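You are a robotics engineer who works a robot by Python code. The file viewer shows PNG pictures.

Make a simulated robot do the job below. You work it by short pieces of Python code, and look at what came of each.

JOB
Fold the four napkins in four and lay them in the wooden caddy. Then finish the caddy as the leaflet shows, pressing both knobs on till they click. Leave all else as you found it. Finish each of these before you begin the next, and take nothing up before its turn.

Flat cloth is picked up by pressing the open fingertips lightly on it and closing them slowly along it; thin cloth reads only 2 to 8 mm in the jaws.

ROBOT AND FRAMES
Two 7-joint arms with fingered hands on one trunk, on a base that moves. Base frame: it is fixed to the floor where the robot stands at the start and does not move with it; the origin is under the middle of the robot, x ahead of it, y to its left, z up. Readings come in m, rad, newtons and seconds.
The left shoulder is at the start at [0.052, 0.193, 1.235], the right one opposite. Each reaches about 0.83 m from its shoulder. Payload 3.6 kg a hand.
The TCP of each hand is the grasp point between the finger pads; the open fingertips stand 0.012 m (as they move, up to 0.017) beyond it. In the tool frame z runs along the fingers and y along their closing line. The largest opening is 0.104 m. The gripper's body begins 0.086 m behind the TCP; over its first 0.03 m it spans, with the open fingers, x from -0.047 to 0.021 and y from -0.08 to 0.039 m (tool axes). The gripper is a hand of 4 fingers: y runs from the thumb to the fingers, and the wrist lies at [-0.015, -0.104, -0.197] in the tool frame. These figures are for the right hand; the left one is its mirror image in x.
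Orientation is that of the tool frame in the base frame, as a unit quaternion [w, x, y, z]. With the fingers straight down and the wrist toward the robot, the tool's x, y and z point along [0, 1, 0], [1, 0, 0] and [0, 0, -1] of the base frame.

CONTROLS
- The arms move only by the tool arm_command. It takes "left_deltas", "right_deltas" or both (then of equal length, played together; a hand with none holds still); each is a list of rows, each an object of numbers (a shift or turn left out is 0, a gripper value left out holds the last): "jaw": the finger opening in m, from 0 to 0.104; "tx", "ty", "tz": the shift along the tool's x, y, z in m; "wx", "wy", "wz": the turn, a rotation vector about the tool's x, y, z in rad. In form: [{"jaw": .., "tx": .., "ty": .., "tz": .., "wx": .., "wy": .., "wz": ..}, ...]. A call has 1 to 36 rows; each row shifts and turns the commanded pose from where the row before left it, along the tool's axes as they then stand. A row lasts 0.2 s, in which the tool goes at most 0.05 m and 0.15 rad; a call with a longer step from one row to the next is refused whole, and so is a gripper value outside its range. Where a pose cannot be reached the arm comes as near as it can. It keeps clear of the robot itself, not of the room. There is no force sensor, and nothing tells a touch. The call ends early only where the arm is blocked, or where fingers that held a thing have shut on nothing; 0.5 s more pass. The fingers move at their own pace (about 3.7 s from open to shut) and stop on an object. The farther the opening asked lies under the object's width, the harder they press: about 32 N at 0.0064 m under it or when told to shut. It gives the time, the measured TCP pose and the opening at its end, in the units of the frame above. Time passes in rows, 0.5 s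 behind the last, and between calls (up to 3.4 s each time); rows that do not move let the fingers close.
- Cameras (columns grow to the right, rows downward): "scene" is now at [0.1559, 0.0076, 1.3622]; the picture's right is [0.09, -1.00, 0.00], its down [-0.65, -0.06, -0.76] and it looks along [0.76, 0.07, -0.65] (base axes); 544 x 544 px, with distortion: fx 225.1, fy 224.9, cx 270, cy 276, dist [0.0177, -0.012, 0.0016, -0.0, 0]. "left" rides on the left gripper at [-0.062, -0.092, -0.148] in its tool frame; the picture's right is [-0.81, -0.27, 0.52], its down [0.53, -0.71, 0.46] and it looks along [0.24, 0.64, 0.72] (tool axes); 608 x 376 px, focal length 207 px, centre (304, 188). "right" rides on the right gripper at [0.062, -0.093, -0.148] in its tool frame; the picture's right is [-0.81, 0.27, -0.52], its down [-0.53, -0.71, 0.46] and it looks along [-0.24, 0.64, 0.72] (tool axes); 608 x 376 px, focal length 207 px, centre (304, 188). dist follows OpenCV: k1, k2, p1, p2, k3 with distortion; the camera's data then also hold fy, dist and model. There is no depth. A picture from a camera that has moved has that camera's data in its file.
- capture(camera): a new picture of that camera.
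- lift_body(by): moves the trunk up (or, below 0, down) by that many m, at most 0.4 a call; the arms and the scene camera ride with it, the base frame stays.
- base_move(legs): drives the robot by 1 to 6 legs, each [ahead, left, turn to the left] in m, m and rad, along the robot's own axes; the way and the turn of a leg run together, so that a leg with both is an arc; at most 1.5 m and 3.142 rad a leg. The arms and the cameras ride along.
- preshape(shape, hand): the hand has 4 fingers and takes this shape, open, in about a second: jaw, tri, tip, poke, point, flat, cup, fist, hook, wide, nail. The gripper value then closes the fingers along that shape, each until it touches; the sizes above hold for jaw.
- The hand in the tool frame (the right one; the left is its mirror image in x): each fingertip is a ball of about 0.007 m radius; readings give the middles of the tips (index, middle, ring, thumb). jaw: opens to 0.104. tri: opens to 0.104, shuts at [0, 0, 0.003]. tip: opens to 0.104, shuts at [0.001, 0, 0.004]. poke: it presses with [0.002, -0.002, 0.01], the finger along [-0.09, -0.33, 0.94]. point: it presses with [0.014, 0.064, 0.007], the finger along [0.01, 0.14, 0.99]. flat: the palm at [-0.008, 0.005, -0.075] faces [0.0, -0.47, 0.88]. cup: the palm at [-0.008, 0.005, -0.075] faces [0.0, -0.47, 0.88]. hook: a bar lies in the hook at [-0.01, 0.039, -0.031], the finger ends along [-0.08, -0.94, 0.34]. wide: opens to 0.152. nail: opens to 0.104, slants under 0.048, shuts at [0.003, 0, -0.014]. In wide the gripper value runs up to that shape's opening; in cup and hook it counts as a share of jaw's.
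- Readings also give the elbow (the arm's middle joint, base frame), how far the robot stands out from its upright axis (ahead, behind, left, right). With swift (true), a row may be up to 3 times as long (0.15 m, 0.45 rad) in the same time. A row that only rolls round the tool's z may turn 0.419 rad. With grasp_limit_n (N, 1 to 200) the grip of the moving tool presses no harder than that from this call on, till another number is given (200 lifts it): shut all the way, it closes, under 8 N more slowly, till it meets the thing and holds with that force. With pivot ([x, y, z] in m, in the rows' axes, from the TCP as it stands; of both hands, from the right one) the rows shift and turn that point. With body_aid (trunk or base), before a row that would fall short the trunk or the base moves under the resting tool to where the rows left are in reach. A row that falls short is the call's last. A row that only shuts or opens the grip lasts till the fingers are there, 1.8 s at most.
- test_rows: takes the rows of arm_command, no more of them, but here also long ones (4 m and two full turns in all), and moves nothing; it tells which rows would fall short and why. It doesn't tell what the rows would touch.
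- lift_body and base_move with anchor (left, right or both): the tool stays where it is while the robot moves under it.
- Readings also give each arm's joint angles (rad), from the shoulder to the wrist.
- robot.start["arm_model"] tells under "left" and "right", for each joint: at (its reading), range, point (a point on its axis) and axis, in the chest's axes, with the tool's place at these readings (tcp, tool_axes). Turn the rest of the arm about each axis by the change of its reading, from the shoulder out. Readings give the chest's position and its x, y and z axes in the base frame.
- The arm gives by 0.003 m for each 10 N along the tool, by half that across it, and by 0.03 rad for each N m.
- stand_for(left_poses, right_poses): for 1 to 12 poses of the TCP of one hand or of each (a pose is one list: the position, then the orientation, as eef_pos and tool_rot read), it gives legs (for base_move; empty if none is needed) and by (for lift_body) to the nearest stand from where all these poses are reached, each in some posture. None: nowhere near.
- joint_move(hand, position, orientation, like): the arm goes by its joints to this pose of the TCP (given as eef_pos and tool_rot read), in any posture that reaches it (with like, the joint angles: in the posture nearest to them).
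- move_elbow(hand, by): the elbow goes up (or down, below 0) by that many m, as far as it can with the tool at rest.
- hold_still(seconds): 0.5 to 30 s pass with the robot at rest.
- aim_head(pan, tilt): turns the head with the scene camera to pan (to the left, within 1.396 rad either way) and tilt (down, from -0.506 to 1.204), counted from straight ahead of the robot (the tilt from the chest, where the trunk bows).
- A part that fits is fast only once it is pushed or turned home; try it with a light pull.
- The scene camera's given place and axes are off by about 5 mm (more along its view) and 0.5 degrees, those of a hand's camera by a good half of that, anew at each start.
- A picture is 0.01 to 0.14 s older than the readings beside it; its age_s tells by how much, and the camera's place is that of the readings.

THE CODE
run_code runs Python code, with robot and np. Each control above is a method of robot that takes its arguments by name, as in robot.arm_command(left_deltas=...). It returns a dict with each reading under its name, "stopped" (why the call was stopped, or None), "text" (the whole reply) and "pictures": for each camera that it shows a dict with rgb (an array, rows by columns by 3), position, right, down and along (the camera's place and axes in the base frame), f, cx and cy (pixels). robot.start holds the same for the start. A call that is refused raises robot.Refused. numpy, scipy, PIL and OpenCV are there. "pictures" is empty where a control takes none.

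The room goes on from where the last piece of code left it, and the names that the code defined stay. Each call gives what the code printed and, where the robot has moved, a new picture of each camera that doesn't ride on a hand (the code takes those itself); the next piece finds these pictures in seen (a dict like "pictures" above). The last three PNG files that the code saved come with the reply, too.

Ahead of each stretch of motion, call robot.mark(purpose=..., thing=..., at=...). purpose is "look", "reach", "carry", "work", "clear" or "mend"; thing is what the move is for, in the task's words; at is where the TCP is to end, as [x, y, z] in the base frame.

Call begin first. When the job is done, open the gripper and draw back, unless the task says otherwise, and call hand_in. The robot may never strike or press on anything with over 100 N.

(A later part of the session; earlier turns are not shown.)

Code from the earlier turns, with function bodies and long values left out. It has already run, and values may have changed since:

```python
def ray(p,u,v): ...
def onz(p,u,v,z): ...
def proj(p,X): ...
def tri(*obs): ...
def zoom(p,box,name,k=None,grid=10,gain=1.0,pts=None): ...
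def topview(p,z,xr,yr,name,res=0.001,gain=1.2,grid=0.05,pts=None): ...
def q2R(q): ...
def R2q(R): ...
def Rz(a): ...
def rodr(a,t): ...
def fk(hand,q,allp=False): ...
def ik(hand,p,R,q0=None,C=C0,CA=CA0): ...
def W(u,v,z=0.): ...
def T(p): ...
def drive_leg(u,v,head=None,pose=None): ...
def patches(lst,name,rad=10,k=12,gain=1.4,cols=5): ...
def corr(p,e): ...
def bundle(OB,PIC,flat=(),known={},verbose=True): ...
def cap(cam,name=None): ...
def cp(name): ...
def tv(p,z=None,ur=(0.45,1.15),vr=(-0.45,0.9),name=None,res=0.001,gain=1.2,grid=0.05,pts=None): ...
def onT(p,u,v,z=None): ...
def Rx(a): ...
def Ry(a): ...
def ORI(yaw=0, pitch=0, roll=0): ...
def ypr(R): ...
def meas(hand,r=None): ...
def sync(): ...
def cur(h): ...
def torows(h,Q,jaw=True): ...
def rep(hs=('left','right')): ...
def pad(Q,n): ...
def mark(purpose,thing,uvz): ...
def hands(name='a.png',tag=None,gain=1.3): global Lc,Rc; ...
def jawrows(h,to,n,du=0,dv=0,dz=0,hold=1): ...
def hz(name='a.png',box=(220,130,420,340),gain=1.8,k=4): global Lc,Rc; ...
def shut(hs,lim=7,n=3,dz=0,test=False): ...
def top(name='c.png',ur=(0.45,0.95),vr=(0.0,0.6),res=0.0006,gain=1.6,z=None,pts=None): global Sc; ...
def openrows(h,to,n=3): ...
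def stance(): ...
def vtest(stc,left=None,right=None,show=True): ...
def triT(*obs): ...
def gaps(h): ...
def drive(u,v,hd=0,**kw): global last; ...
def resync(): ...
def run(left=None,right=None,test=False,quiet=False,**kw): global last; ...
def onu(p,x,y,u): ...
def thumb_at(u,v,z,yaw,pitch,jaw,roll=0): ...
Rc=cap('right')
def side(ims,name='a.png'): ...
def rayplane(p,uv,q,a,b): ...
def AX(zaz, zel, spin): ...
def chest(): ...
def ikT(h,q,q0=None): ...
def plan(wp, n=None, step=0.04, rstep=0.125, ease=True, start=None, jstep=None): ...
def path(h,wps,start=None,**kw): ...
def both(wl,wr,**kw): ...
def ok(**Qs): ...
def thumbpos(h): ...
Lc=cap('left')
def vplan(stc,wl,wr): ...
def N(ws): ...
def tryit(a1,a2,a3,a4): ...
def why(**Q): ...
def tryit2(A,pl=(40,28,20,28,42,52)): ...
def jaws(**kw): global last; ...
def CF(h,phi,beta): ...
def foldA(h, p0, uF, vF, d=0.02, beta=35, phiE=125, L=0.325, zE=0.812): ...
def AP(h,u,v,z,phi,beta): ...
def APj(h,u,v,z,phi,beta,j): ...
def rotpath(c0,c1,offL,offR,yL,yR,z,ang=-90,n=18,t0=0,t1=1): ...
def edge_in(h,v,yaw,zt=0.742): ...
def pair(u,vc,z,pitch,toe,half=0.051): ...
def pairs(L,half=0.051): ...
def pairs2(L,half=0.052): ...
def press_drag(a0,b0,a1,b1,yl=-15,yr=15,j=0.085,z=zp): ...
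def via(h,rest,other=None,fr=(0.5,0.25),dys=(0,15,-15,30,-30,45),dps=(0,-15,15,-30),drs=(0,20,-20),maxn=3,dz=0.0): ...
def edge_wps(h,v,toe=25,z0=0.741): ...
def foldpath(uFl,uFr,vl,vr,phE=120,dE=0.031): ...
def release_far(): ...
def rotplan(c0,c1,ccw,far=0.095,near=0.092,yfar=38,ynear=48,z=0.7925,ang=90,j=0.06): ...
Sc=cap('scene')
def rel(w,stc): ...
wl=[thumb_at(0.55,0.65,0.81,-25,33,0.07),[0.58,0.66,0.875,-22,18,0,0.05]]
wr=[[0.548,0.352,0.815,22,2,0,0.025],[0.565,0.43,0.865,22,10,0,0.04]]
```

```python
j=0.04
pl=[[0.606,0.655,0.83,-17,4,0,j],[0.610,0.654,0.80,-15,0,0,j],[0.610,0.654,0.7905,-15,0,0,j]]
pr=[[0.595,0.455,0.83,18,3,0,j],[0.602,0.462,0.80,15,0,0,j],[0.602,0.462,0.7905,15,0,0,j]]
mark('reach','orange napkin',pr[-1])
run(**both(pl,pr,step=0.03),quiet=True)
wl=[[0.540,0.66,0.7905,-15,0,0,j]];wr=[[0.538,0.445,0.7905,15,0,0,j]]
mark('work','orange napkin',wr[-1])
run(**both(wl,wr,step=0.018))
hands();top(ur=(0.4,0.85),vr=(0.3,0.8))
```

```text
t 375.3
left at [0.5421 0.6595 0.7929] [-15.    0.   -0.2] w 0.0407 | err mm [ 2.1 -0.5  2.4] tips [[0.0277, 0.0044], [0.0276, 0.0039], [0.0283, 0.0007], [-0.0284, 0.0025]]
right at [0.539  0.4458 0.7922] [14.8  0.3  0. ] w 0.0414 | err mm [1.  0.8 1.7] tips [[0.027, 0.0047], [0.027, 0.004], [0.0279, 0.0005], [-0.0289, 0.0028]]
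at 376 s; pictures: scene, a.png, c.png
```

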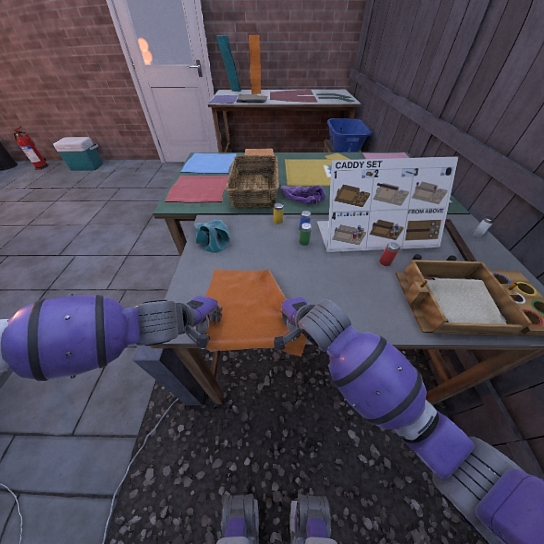

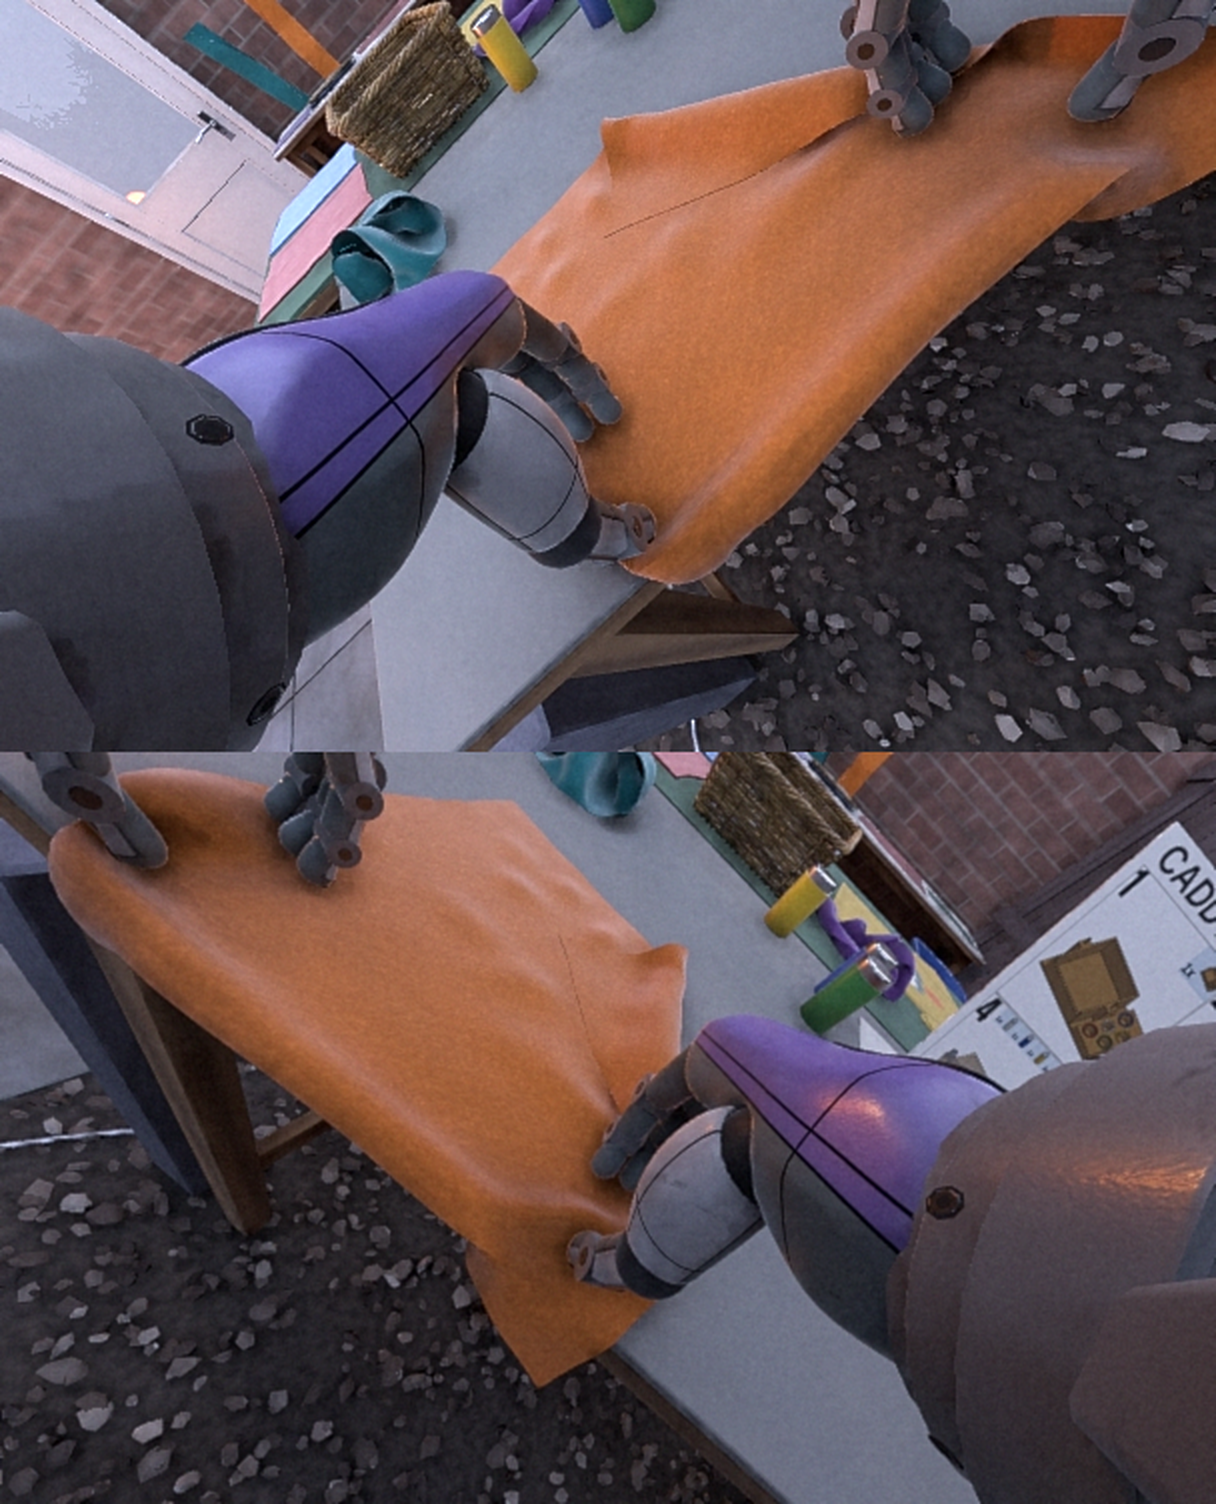

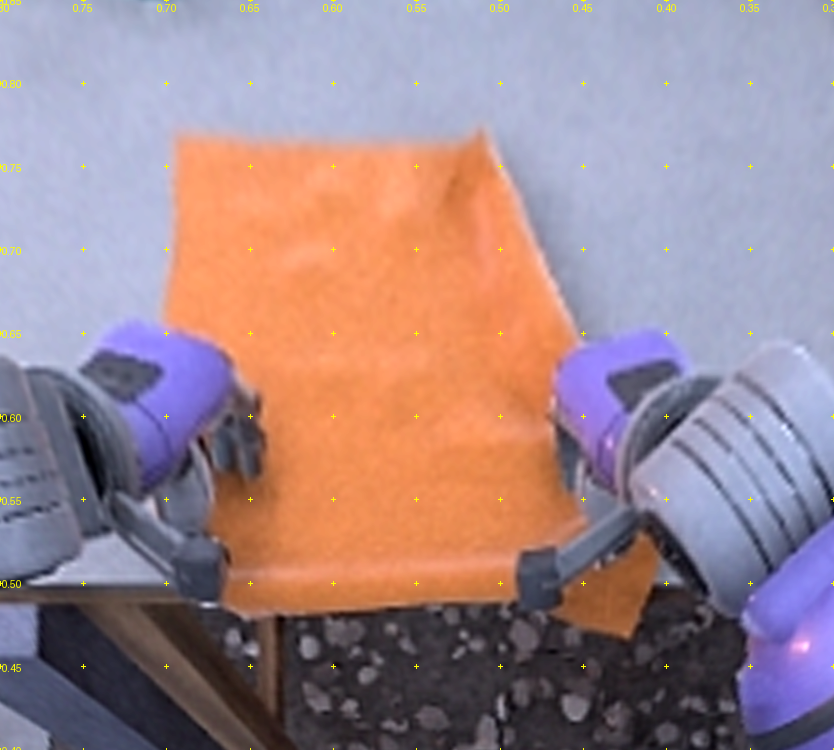

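```python
wl=[[0.502,0.662,0.7905,-15,-2,0,j]];wr=[[0.520,0.44,0.7905,15,-1,0,j]]
mark('work','orange napkin',wl[-1])
run(**both(wl,wr,step=0.015))
hands();top(ur=(0.4,0.85),vr=(0.3,0.8))
```

```text
t 377.2
left at [0.5046 0.6607 0.7932] [-15.   -1.5   0.1] w 0.0418 | err mm [ 2.6 -1.3  2.7] tips [[0.0283, 0.004], [0.0276, 0.0039], [0.0283, 0.0007], [-0.0284, 0.0025]]
right at [0.5217 0.4407 0.7921] [14.8 -0.5 -0.2] w 0.0317 | err mm [1.7 0.7 1.6] tips [[0.0228, 0.0031], [0.0222, 0.0046], [0.0176, -0.0001], [-0.0222, 0.0027]]
at 378 s; pictures: scene, a.png, c.png
```

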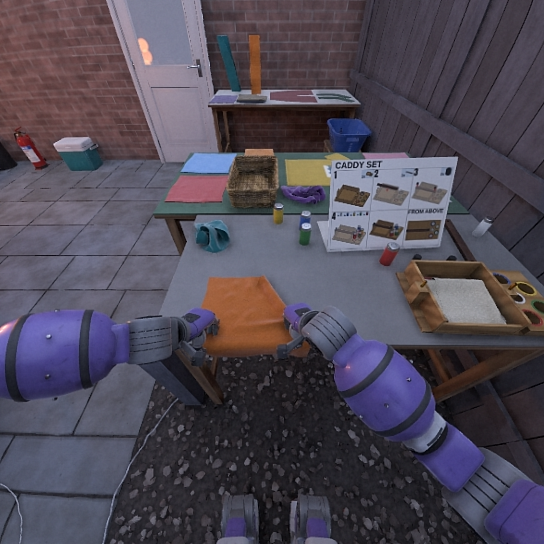

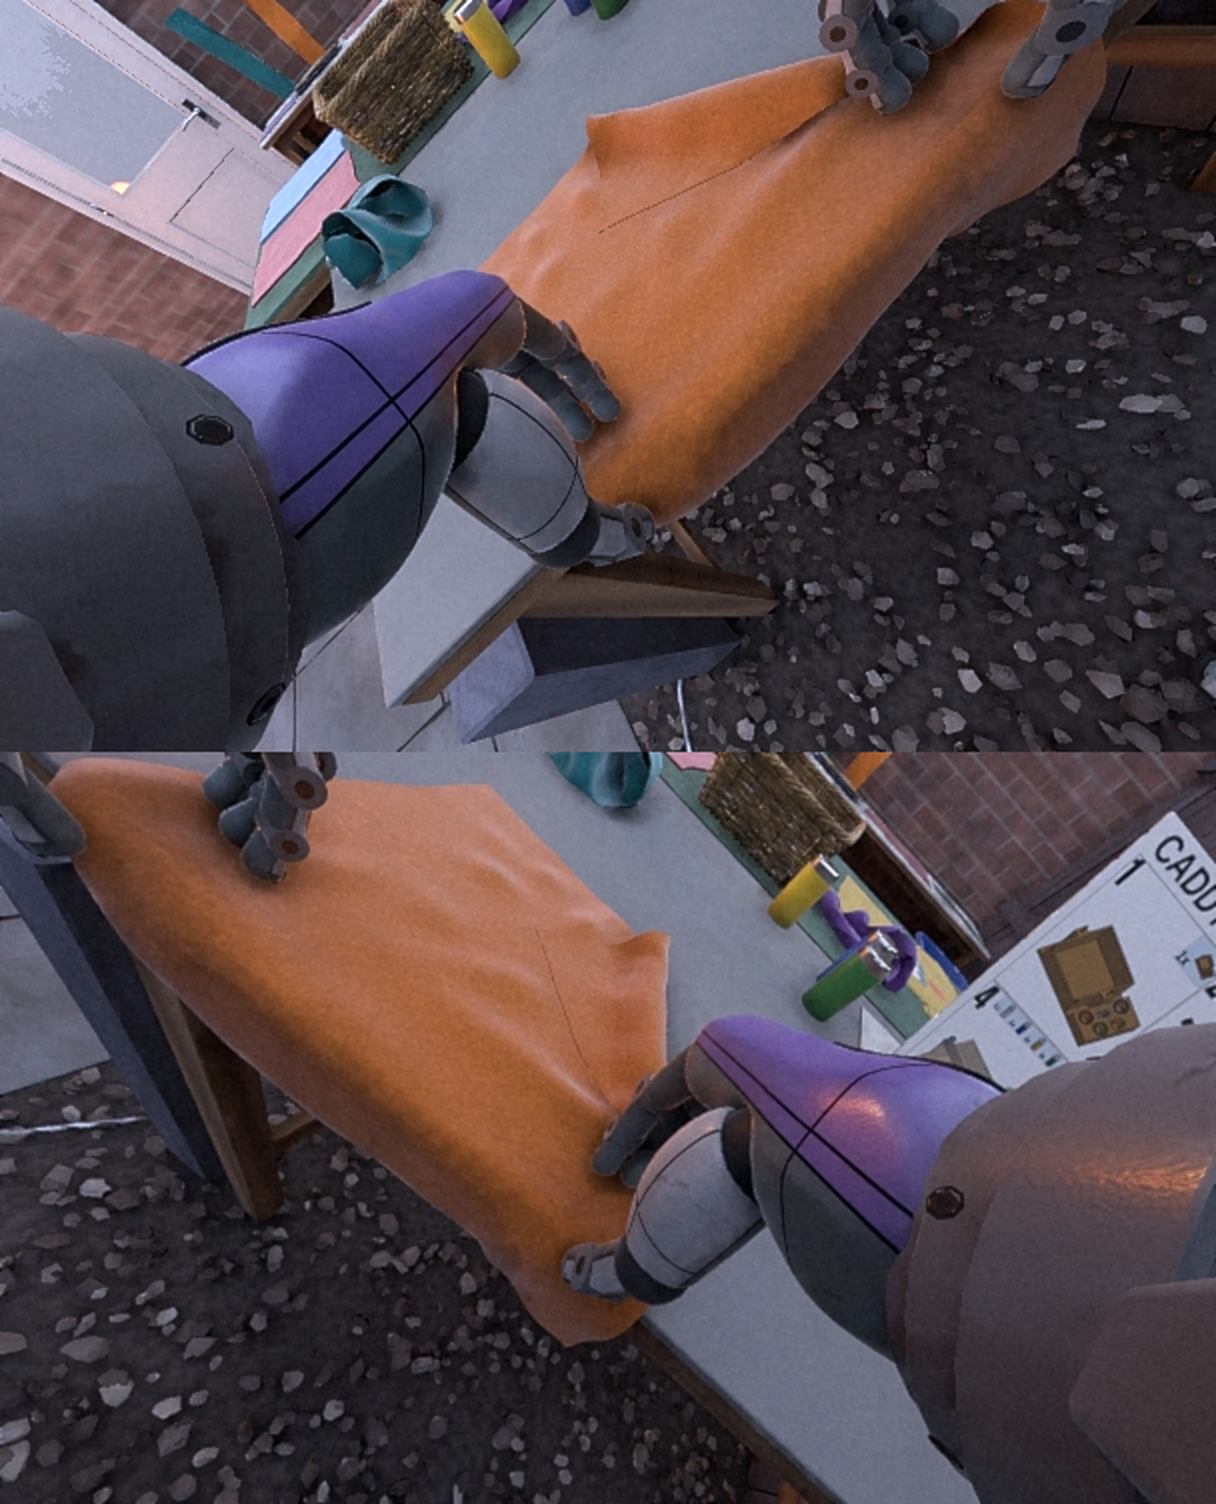

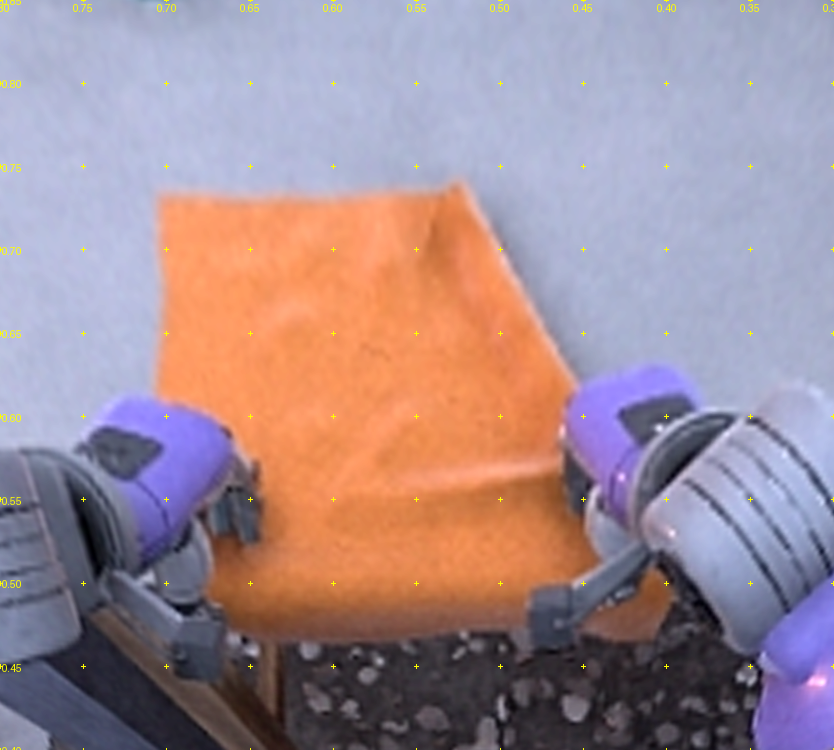

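```python
zoom(Lc,(290,0,580,300),'a.png',gain=2.0)
zoom(Rc,(0,0,340,310),'b.png',gain=2.0)
zoom(Sc,(190,300,330,375),'c.png',gain=1.8)
```

```text
at 378 s; pictures: a.png, b.png, c.png
```

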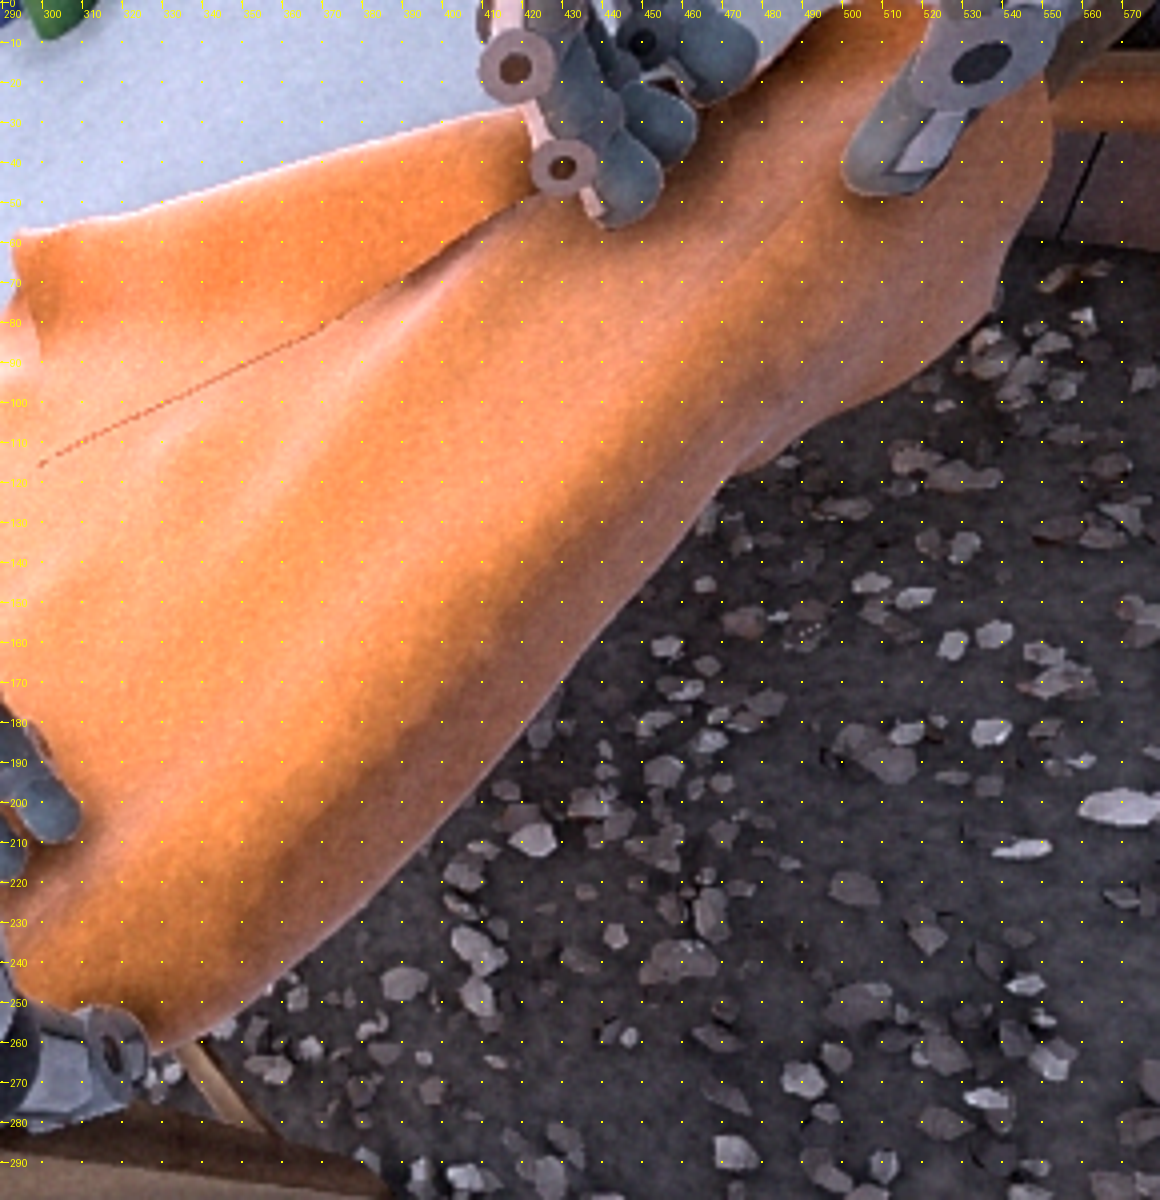

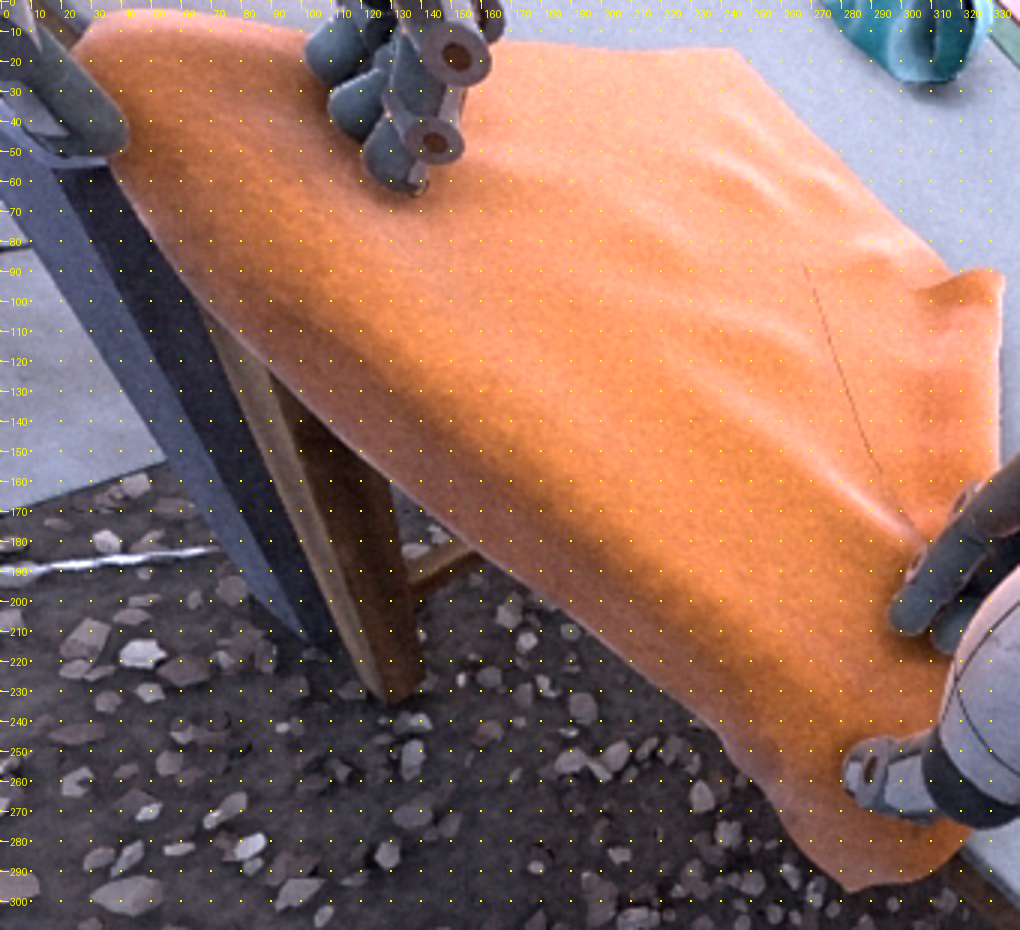

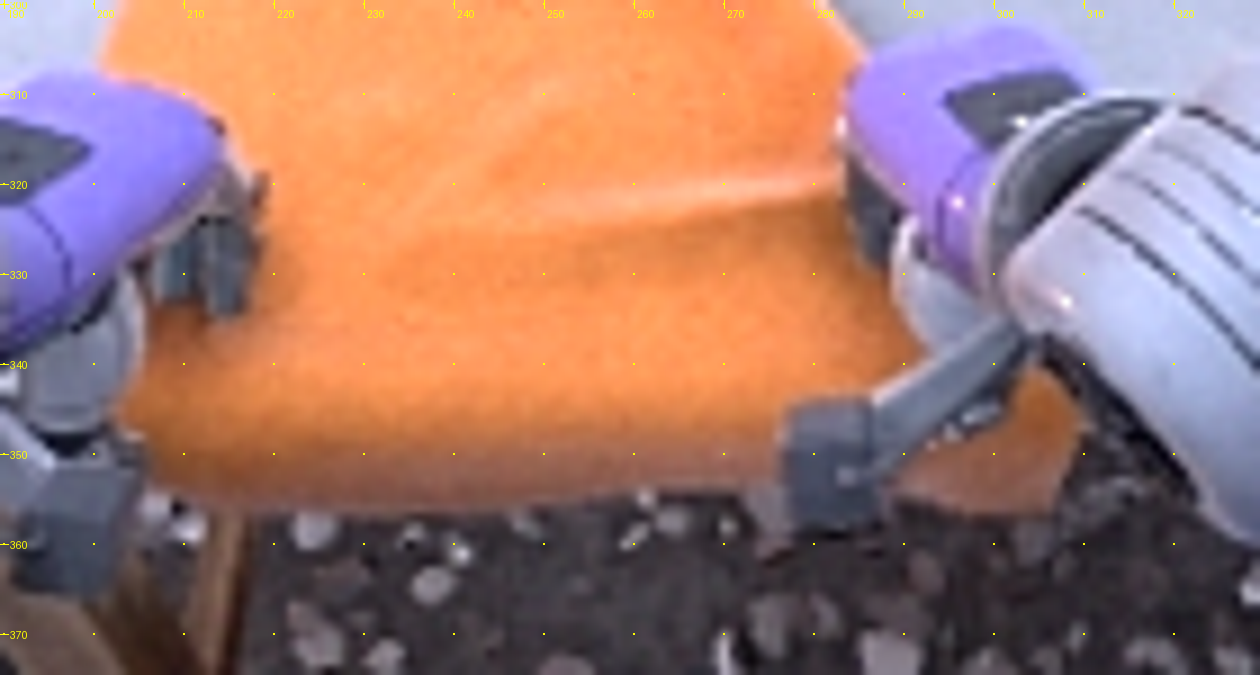

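```python
wl=[[0.478,0.666,0.7905,-15,-2,0,j]];wr=[[0.492,0.432,0.7905,15,-2,0,j]]
mark('work','orange napkin',wl[-1])
run(**both(wl,wr,step=0.015))
hands(gain=1.6);top(ur=(0.35,0.8),vr=(0.3,0.8))
```

```text
t 379.4
left at [0.4809 0.6637 0.7934] [-15.1  -1.3  -0. ] w 0.0407 | err mm [ 2.9 -2.3  2.9] tips [[0.0286, 0.0044], [0.0276, 0.0039], [0.0283, 0.0007], [-0.0284, 0.0025]]
right at [0.4943 0.4345 0.793 ] [15.2 -1.2  0.4] w 0.0407 | err mm [2.3 2.5 2.5] tips [[0.0267, 0.0045], [0.0272, 0.0037], [0.0267, 0.0], [-0.0277, 0.0033]]
at 381 s; pictures: scene, a.png, c.png
```

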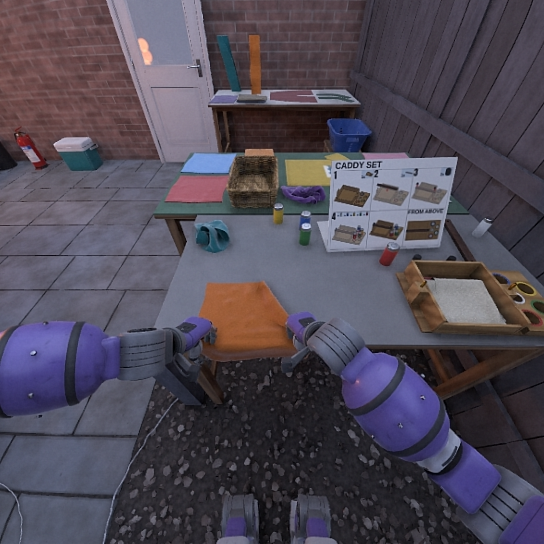

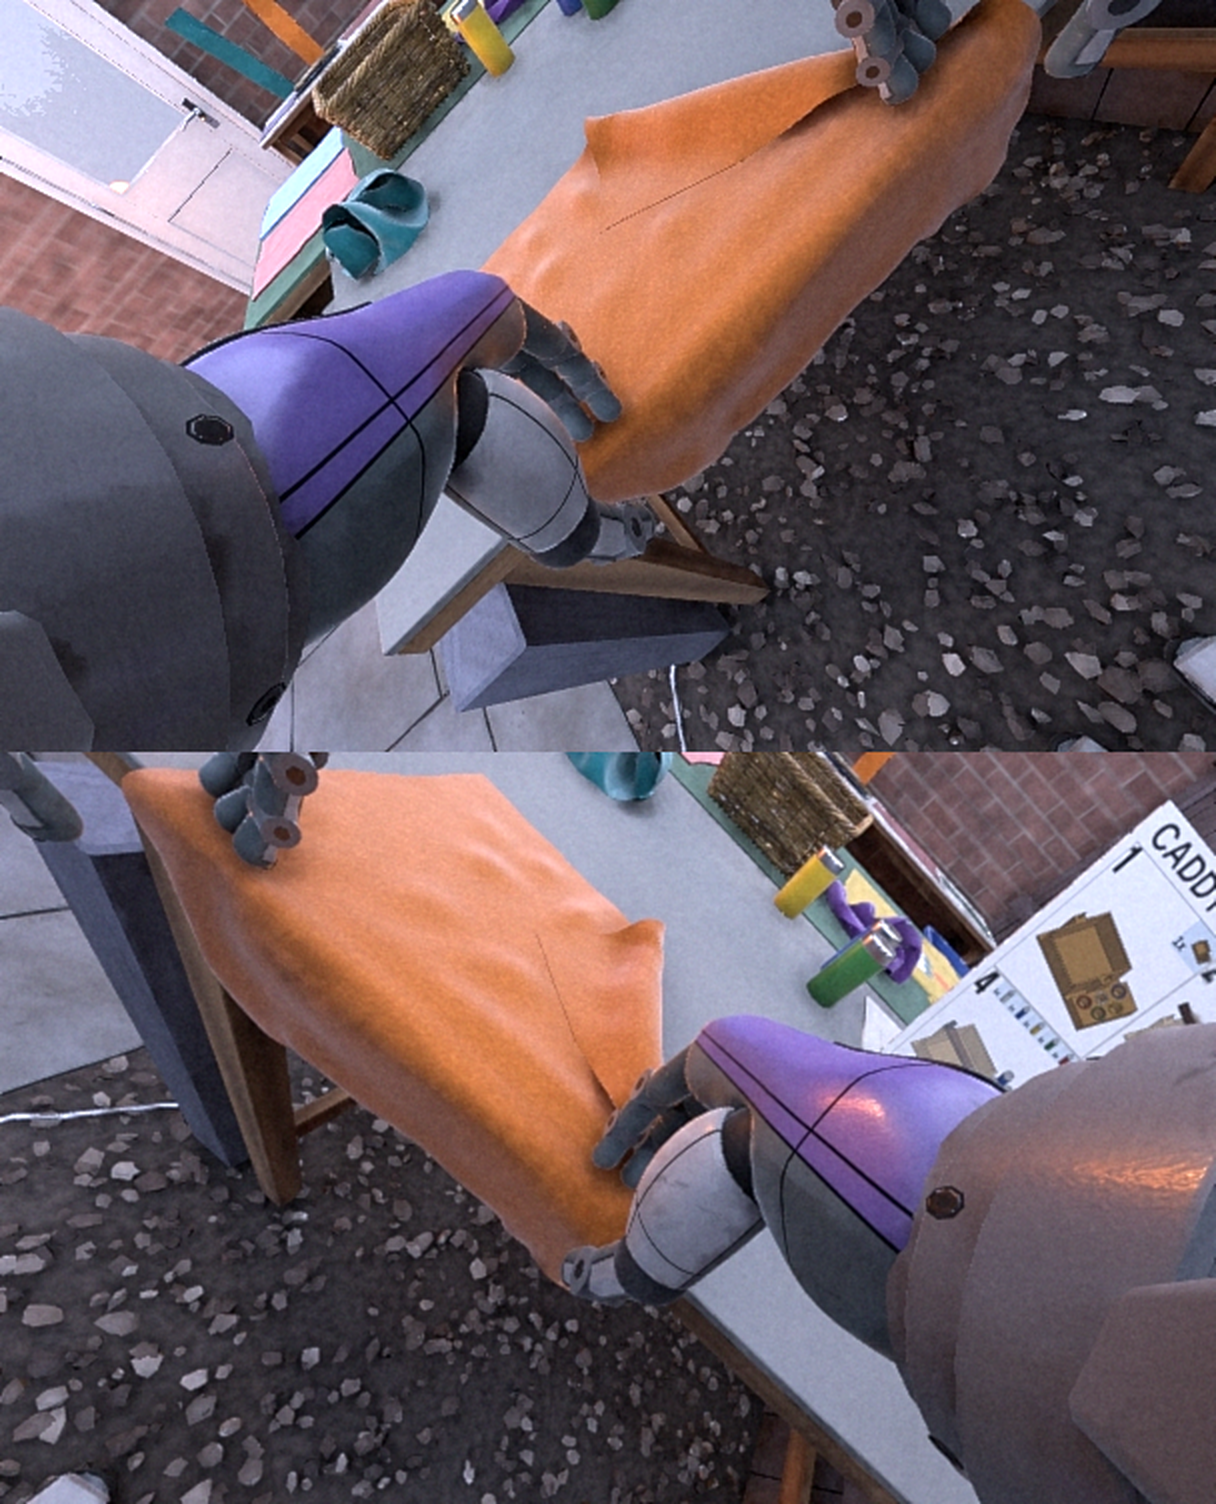

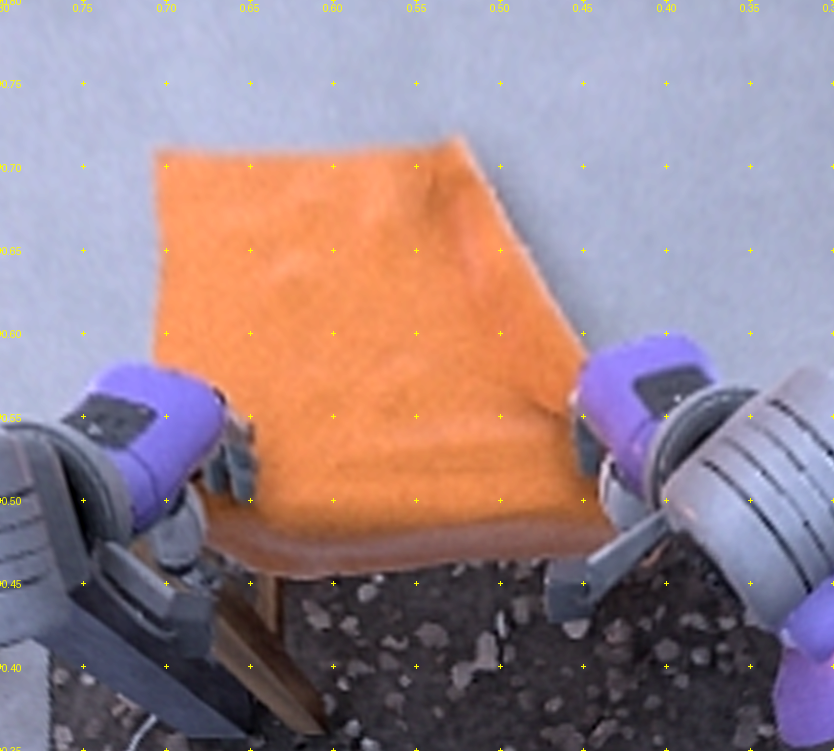

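```python
wr=[[0.488,0.43,0.815,16,6,0,0.045],[0.45,0.42,0.825,20,40,0,0.055],thumb_at(0.435,0.41,0.745,20,62,0.06)]
mark('reach','orange napkin',wr[-1])
run(right=path('right',wr))
hands(gain=1.7)
```

```text
t 385.9
right at [0.4507 0.4157 0.7783] [20.1 62.  -0.2] w 0.0583 | err mm [ 1.7  0.7 -1. ] tips [[0.0358, 0.004], [0.0378, 0.0039], [0.0369, -0.0005], [-0.0373, 0.0031]]
at 386 s; pictures: scene, a.png
```

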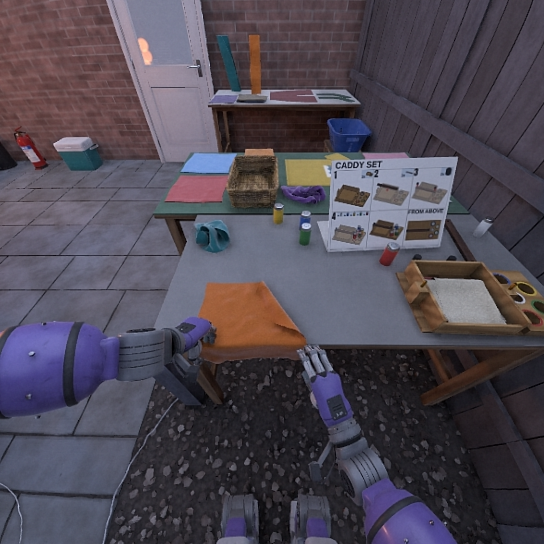

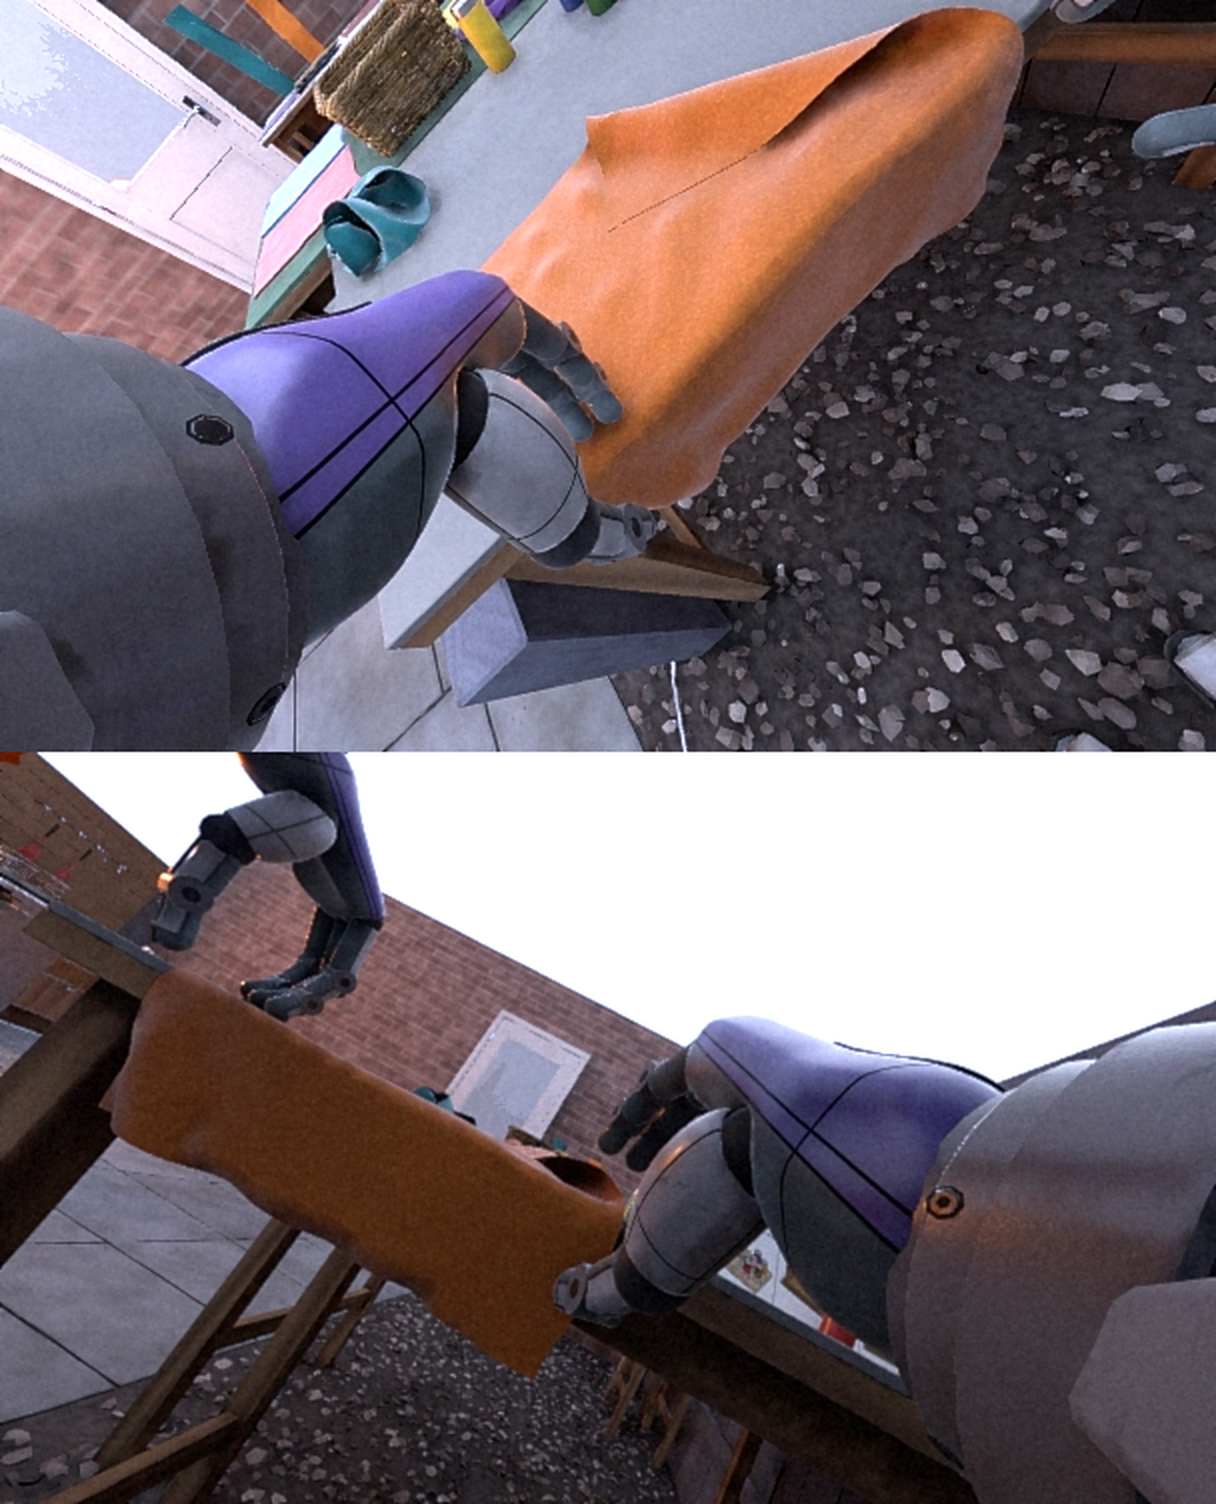

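```python
zoom(Rc,(35,95,325,325),'a.png',gain=3.0)
for px in [(265,313),(50,176),(57,190),(80,113),(215,275),(100,205),(310,235)]:
    print(px,np.round(onu(Rc,*px,0.49),3))
```

```text
(265, 313) [0.49  0.407 0.69 ]
(50, 176) [0.49  0.684 0.693]
(57, 190) [0.49  0.666 0.685]
(80, 113) [0.49  0.712 0.767]
(215, 275) [0.49  0.469 0.696]
(100, 205) [0.49  0.616 0.694]
(310, 235) [0.49  0.404 0.776]
at 386 s; pictures: a.png
```

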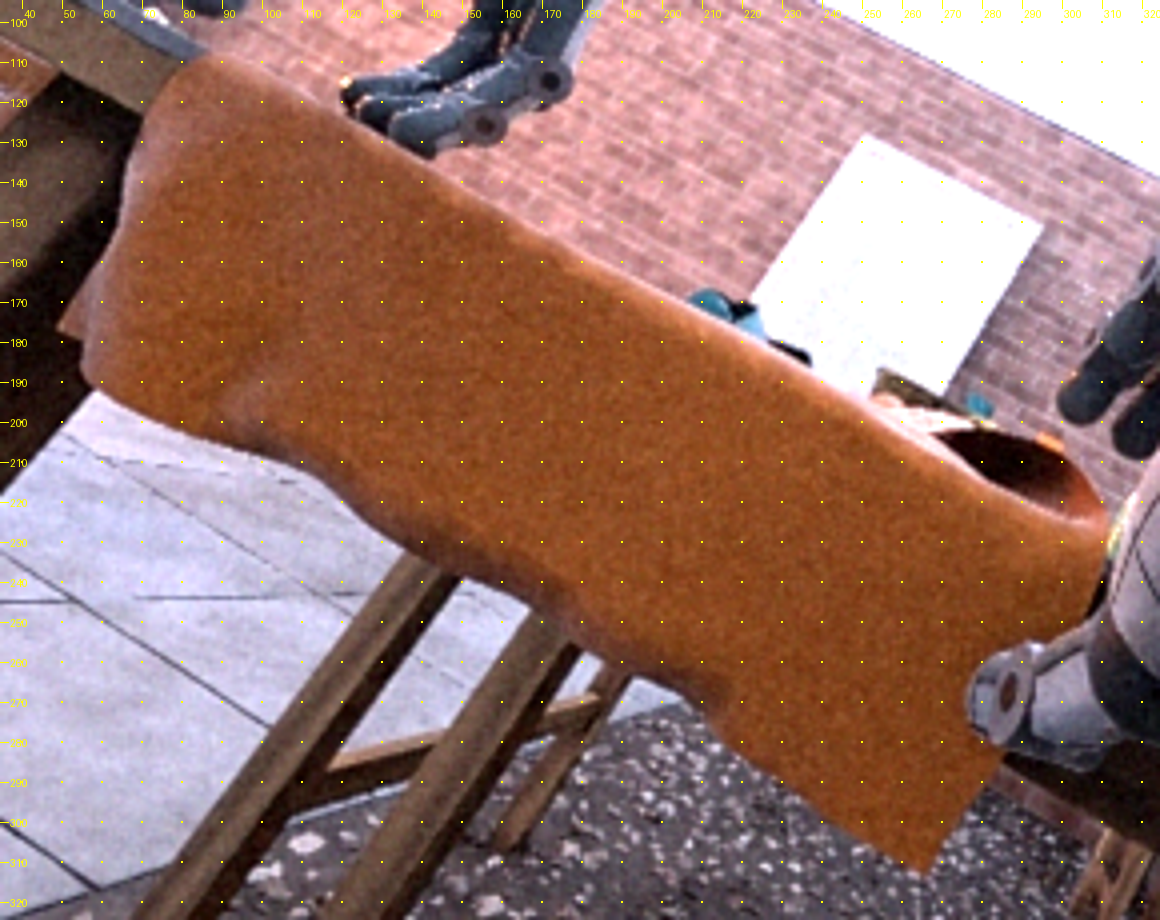

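```python
j2=0.07
pl=[[0.485,0.664,0.815,-15,0,0,0.045],[0.57,0.61,0.825,-15,3,0,0.06],[0.60,0.59,0.80,-15,0,0,j2],[0.60,0.59,0.7905,-15,0,0,j2]]
mark('reach','orange napkin',pl[-1])
run(left=path('left',pl,step=0.035),quiet=True)
wl=[[0.668,0.575,0.7905,-13,0,0,j2]]
mark('work','orange napkin',wl[-1])
run(left=path('left',wl,step=0.018))
hands(gain=1.7);top(ur=(0.35,0.85),vr=(0.3,0.8))
```

```text
t 389.3
left at [0.6687 0.5751 0.7923] [-13.    0.5  -0.2] w 0.0702 | err mm [0.7 0.1 1.8] tips [[0.0411, 0.0041], [0.0435, 0.0033], [0.0422, 0.0012], [-0.0438, 0.0027]]
at 390 s; pictures: scene, a.png, c.png
```

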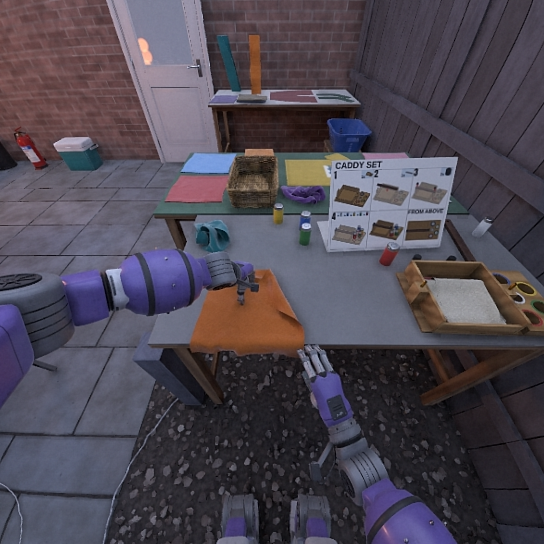

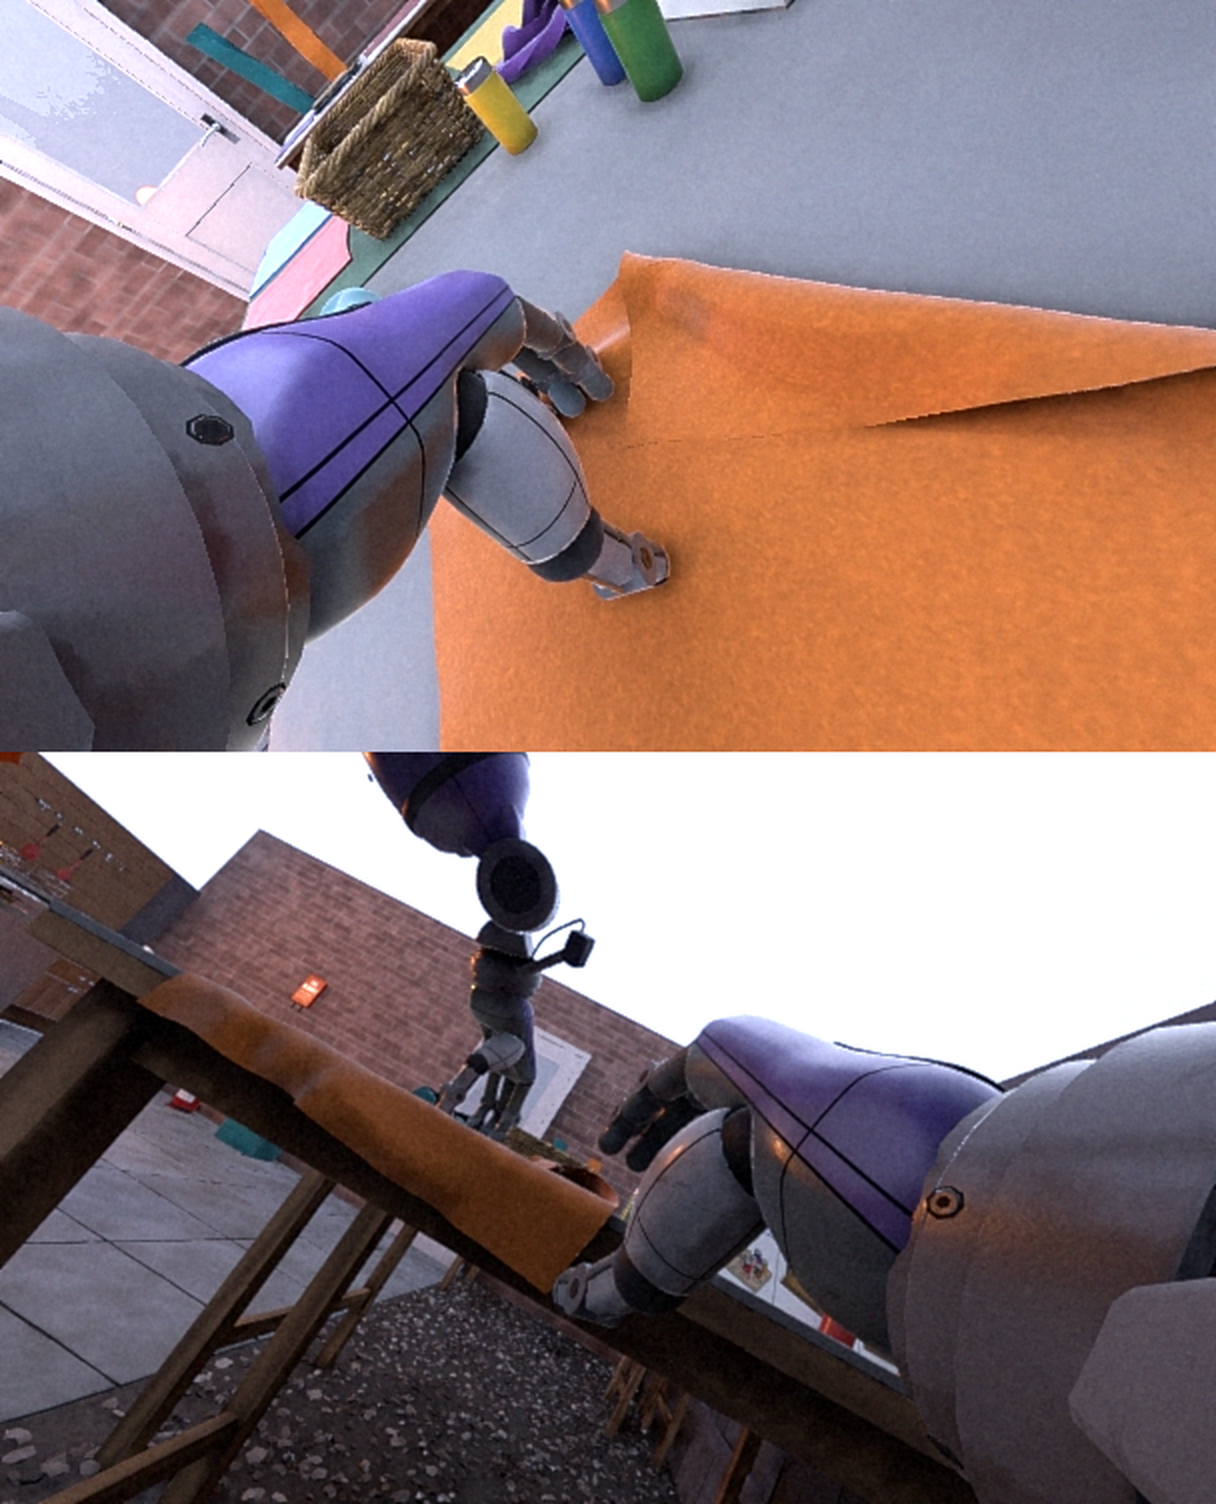

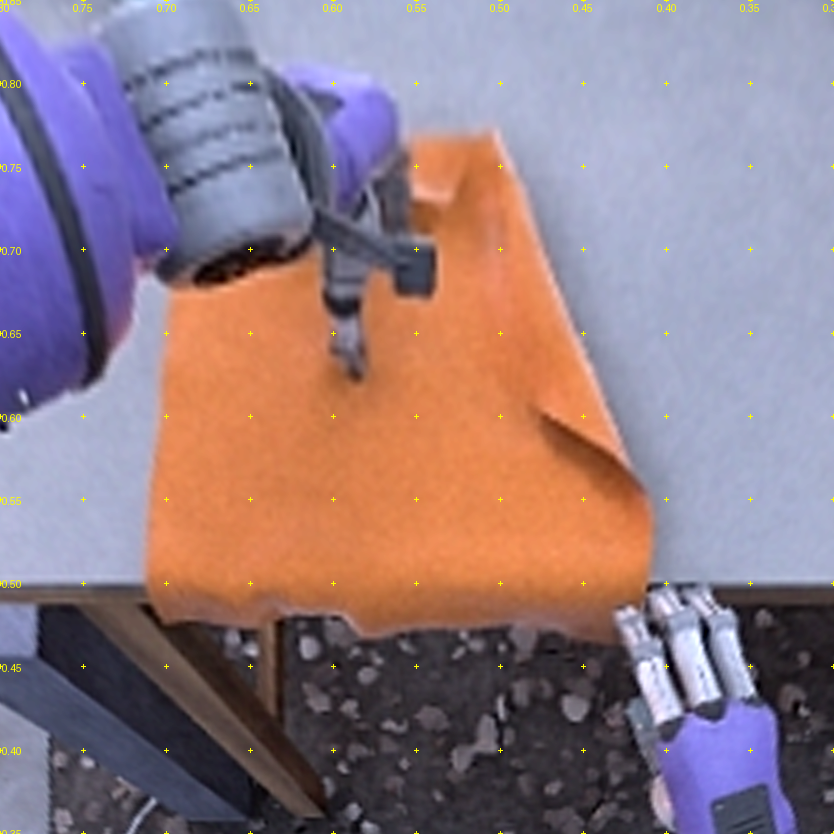

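```python
zoom(Rc,(55,95,325,290),'a.png',gain=3.2)
zoom(Sc,(180,320,320,370),'b.png',gain=1.5)
for px in [(68,124),(90,112),(275,270),(150,178),(310,228)]:
    print(px,np.round(onu(Rc,*px,0.485),3))
```

```text
(68, 124) [0.485 0.708 0.75 ]
(90, 112) [0.485 0.698 0.774]
(275, 270) [0.485 0.419 0.729]
(150, 178) [0.485 0.586 0.744]
(310, 228) [0.485 0.408 0.782]
at 390 s; pictures: a.png, b.png
```

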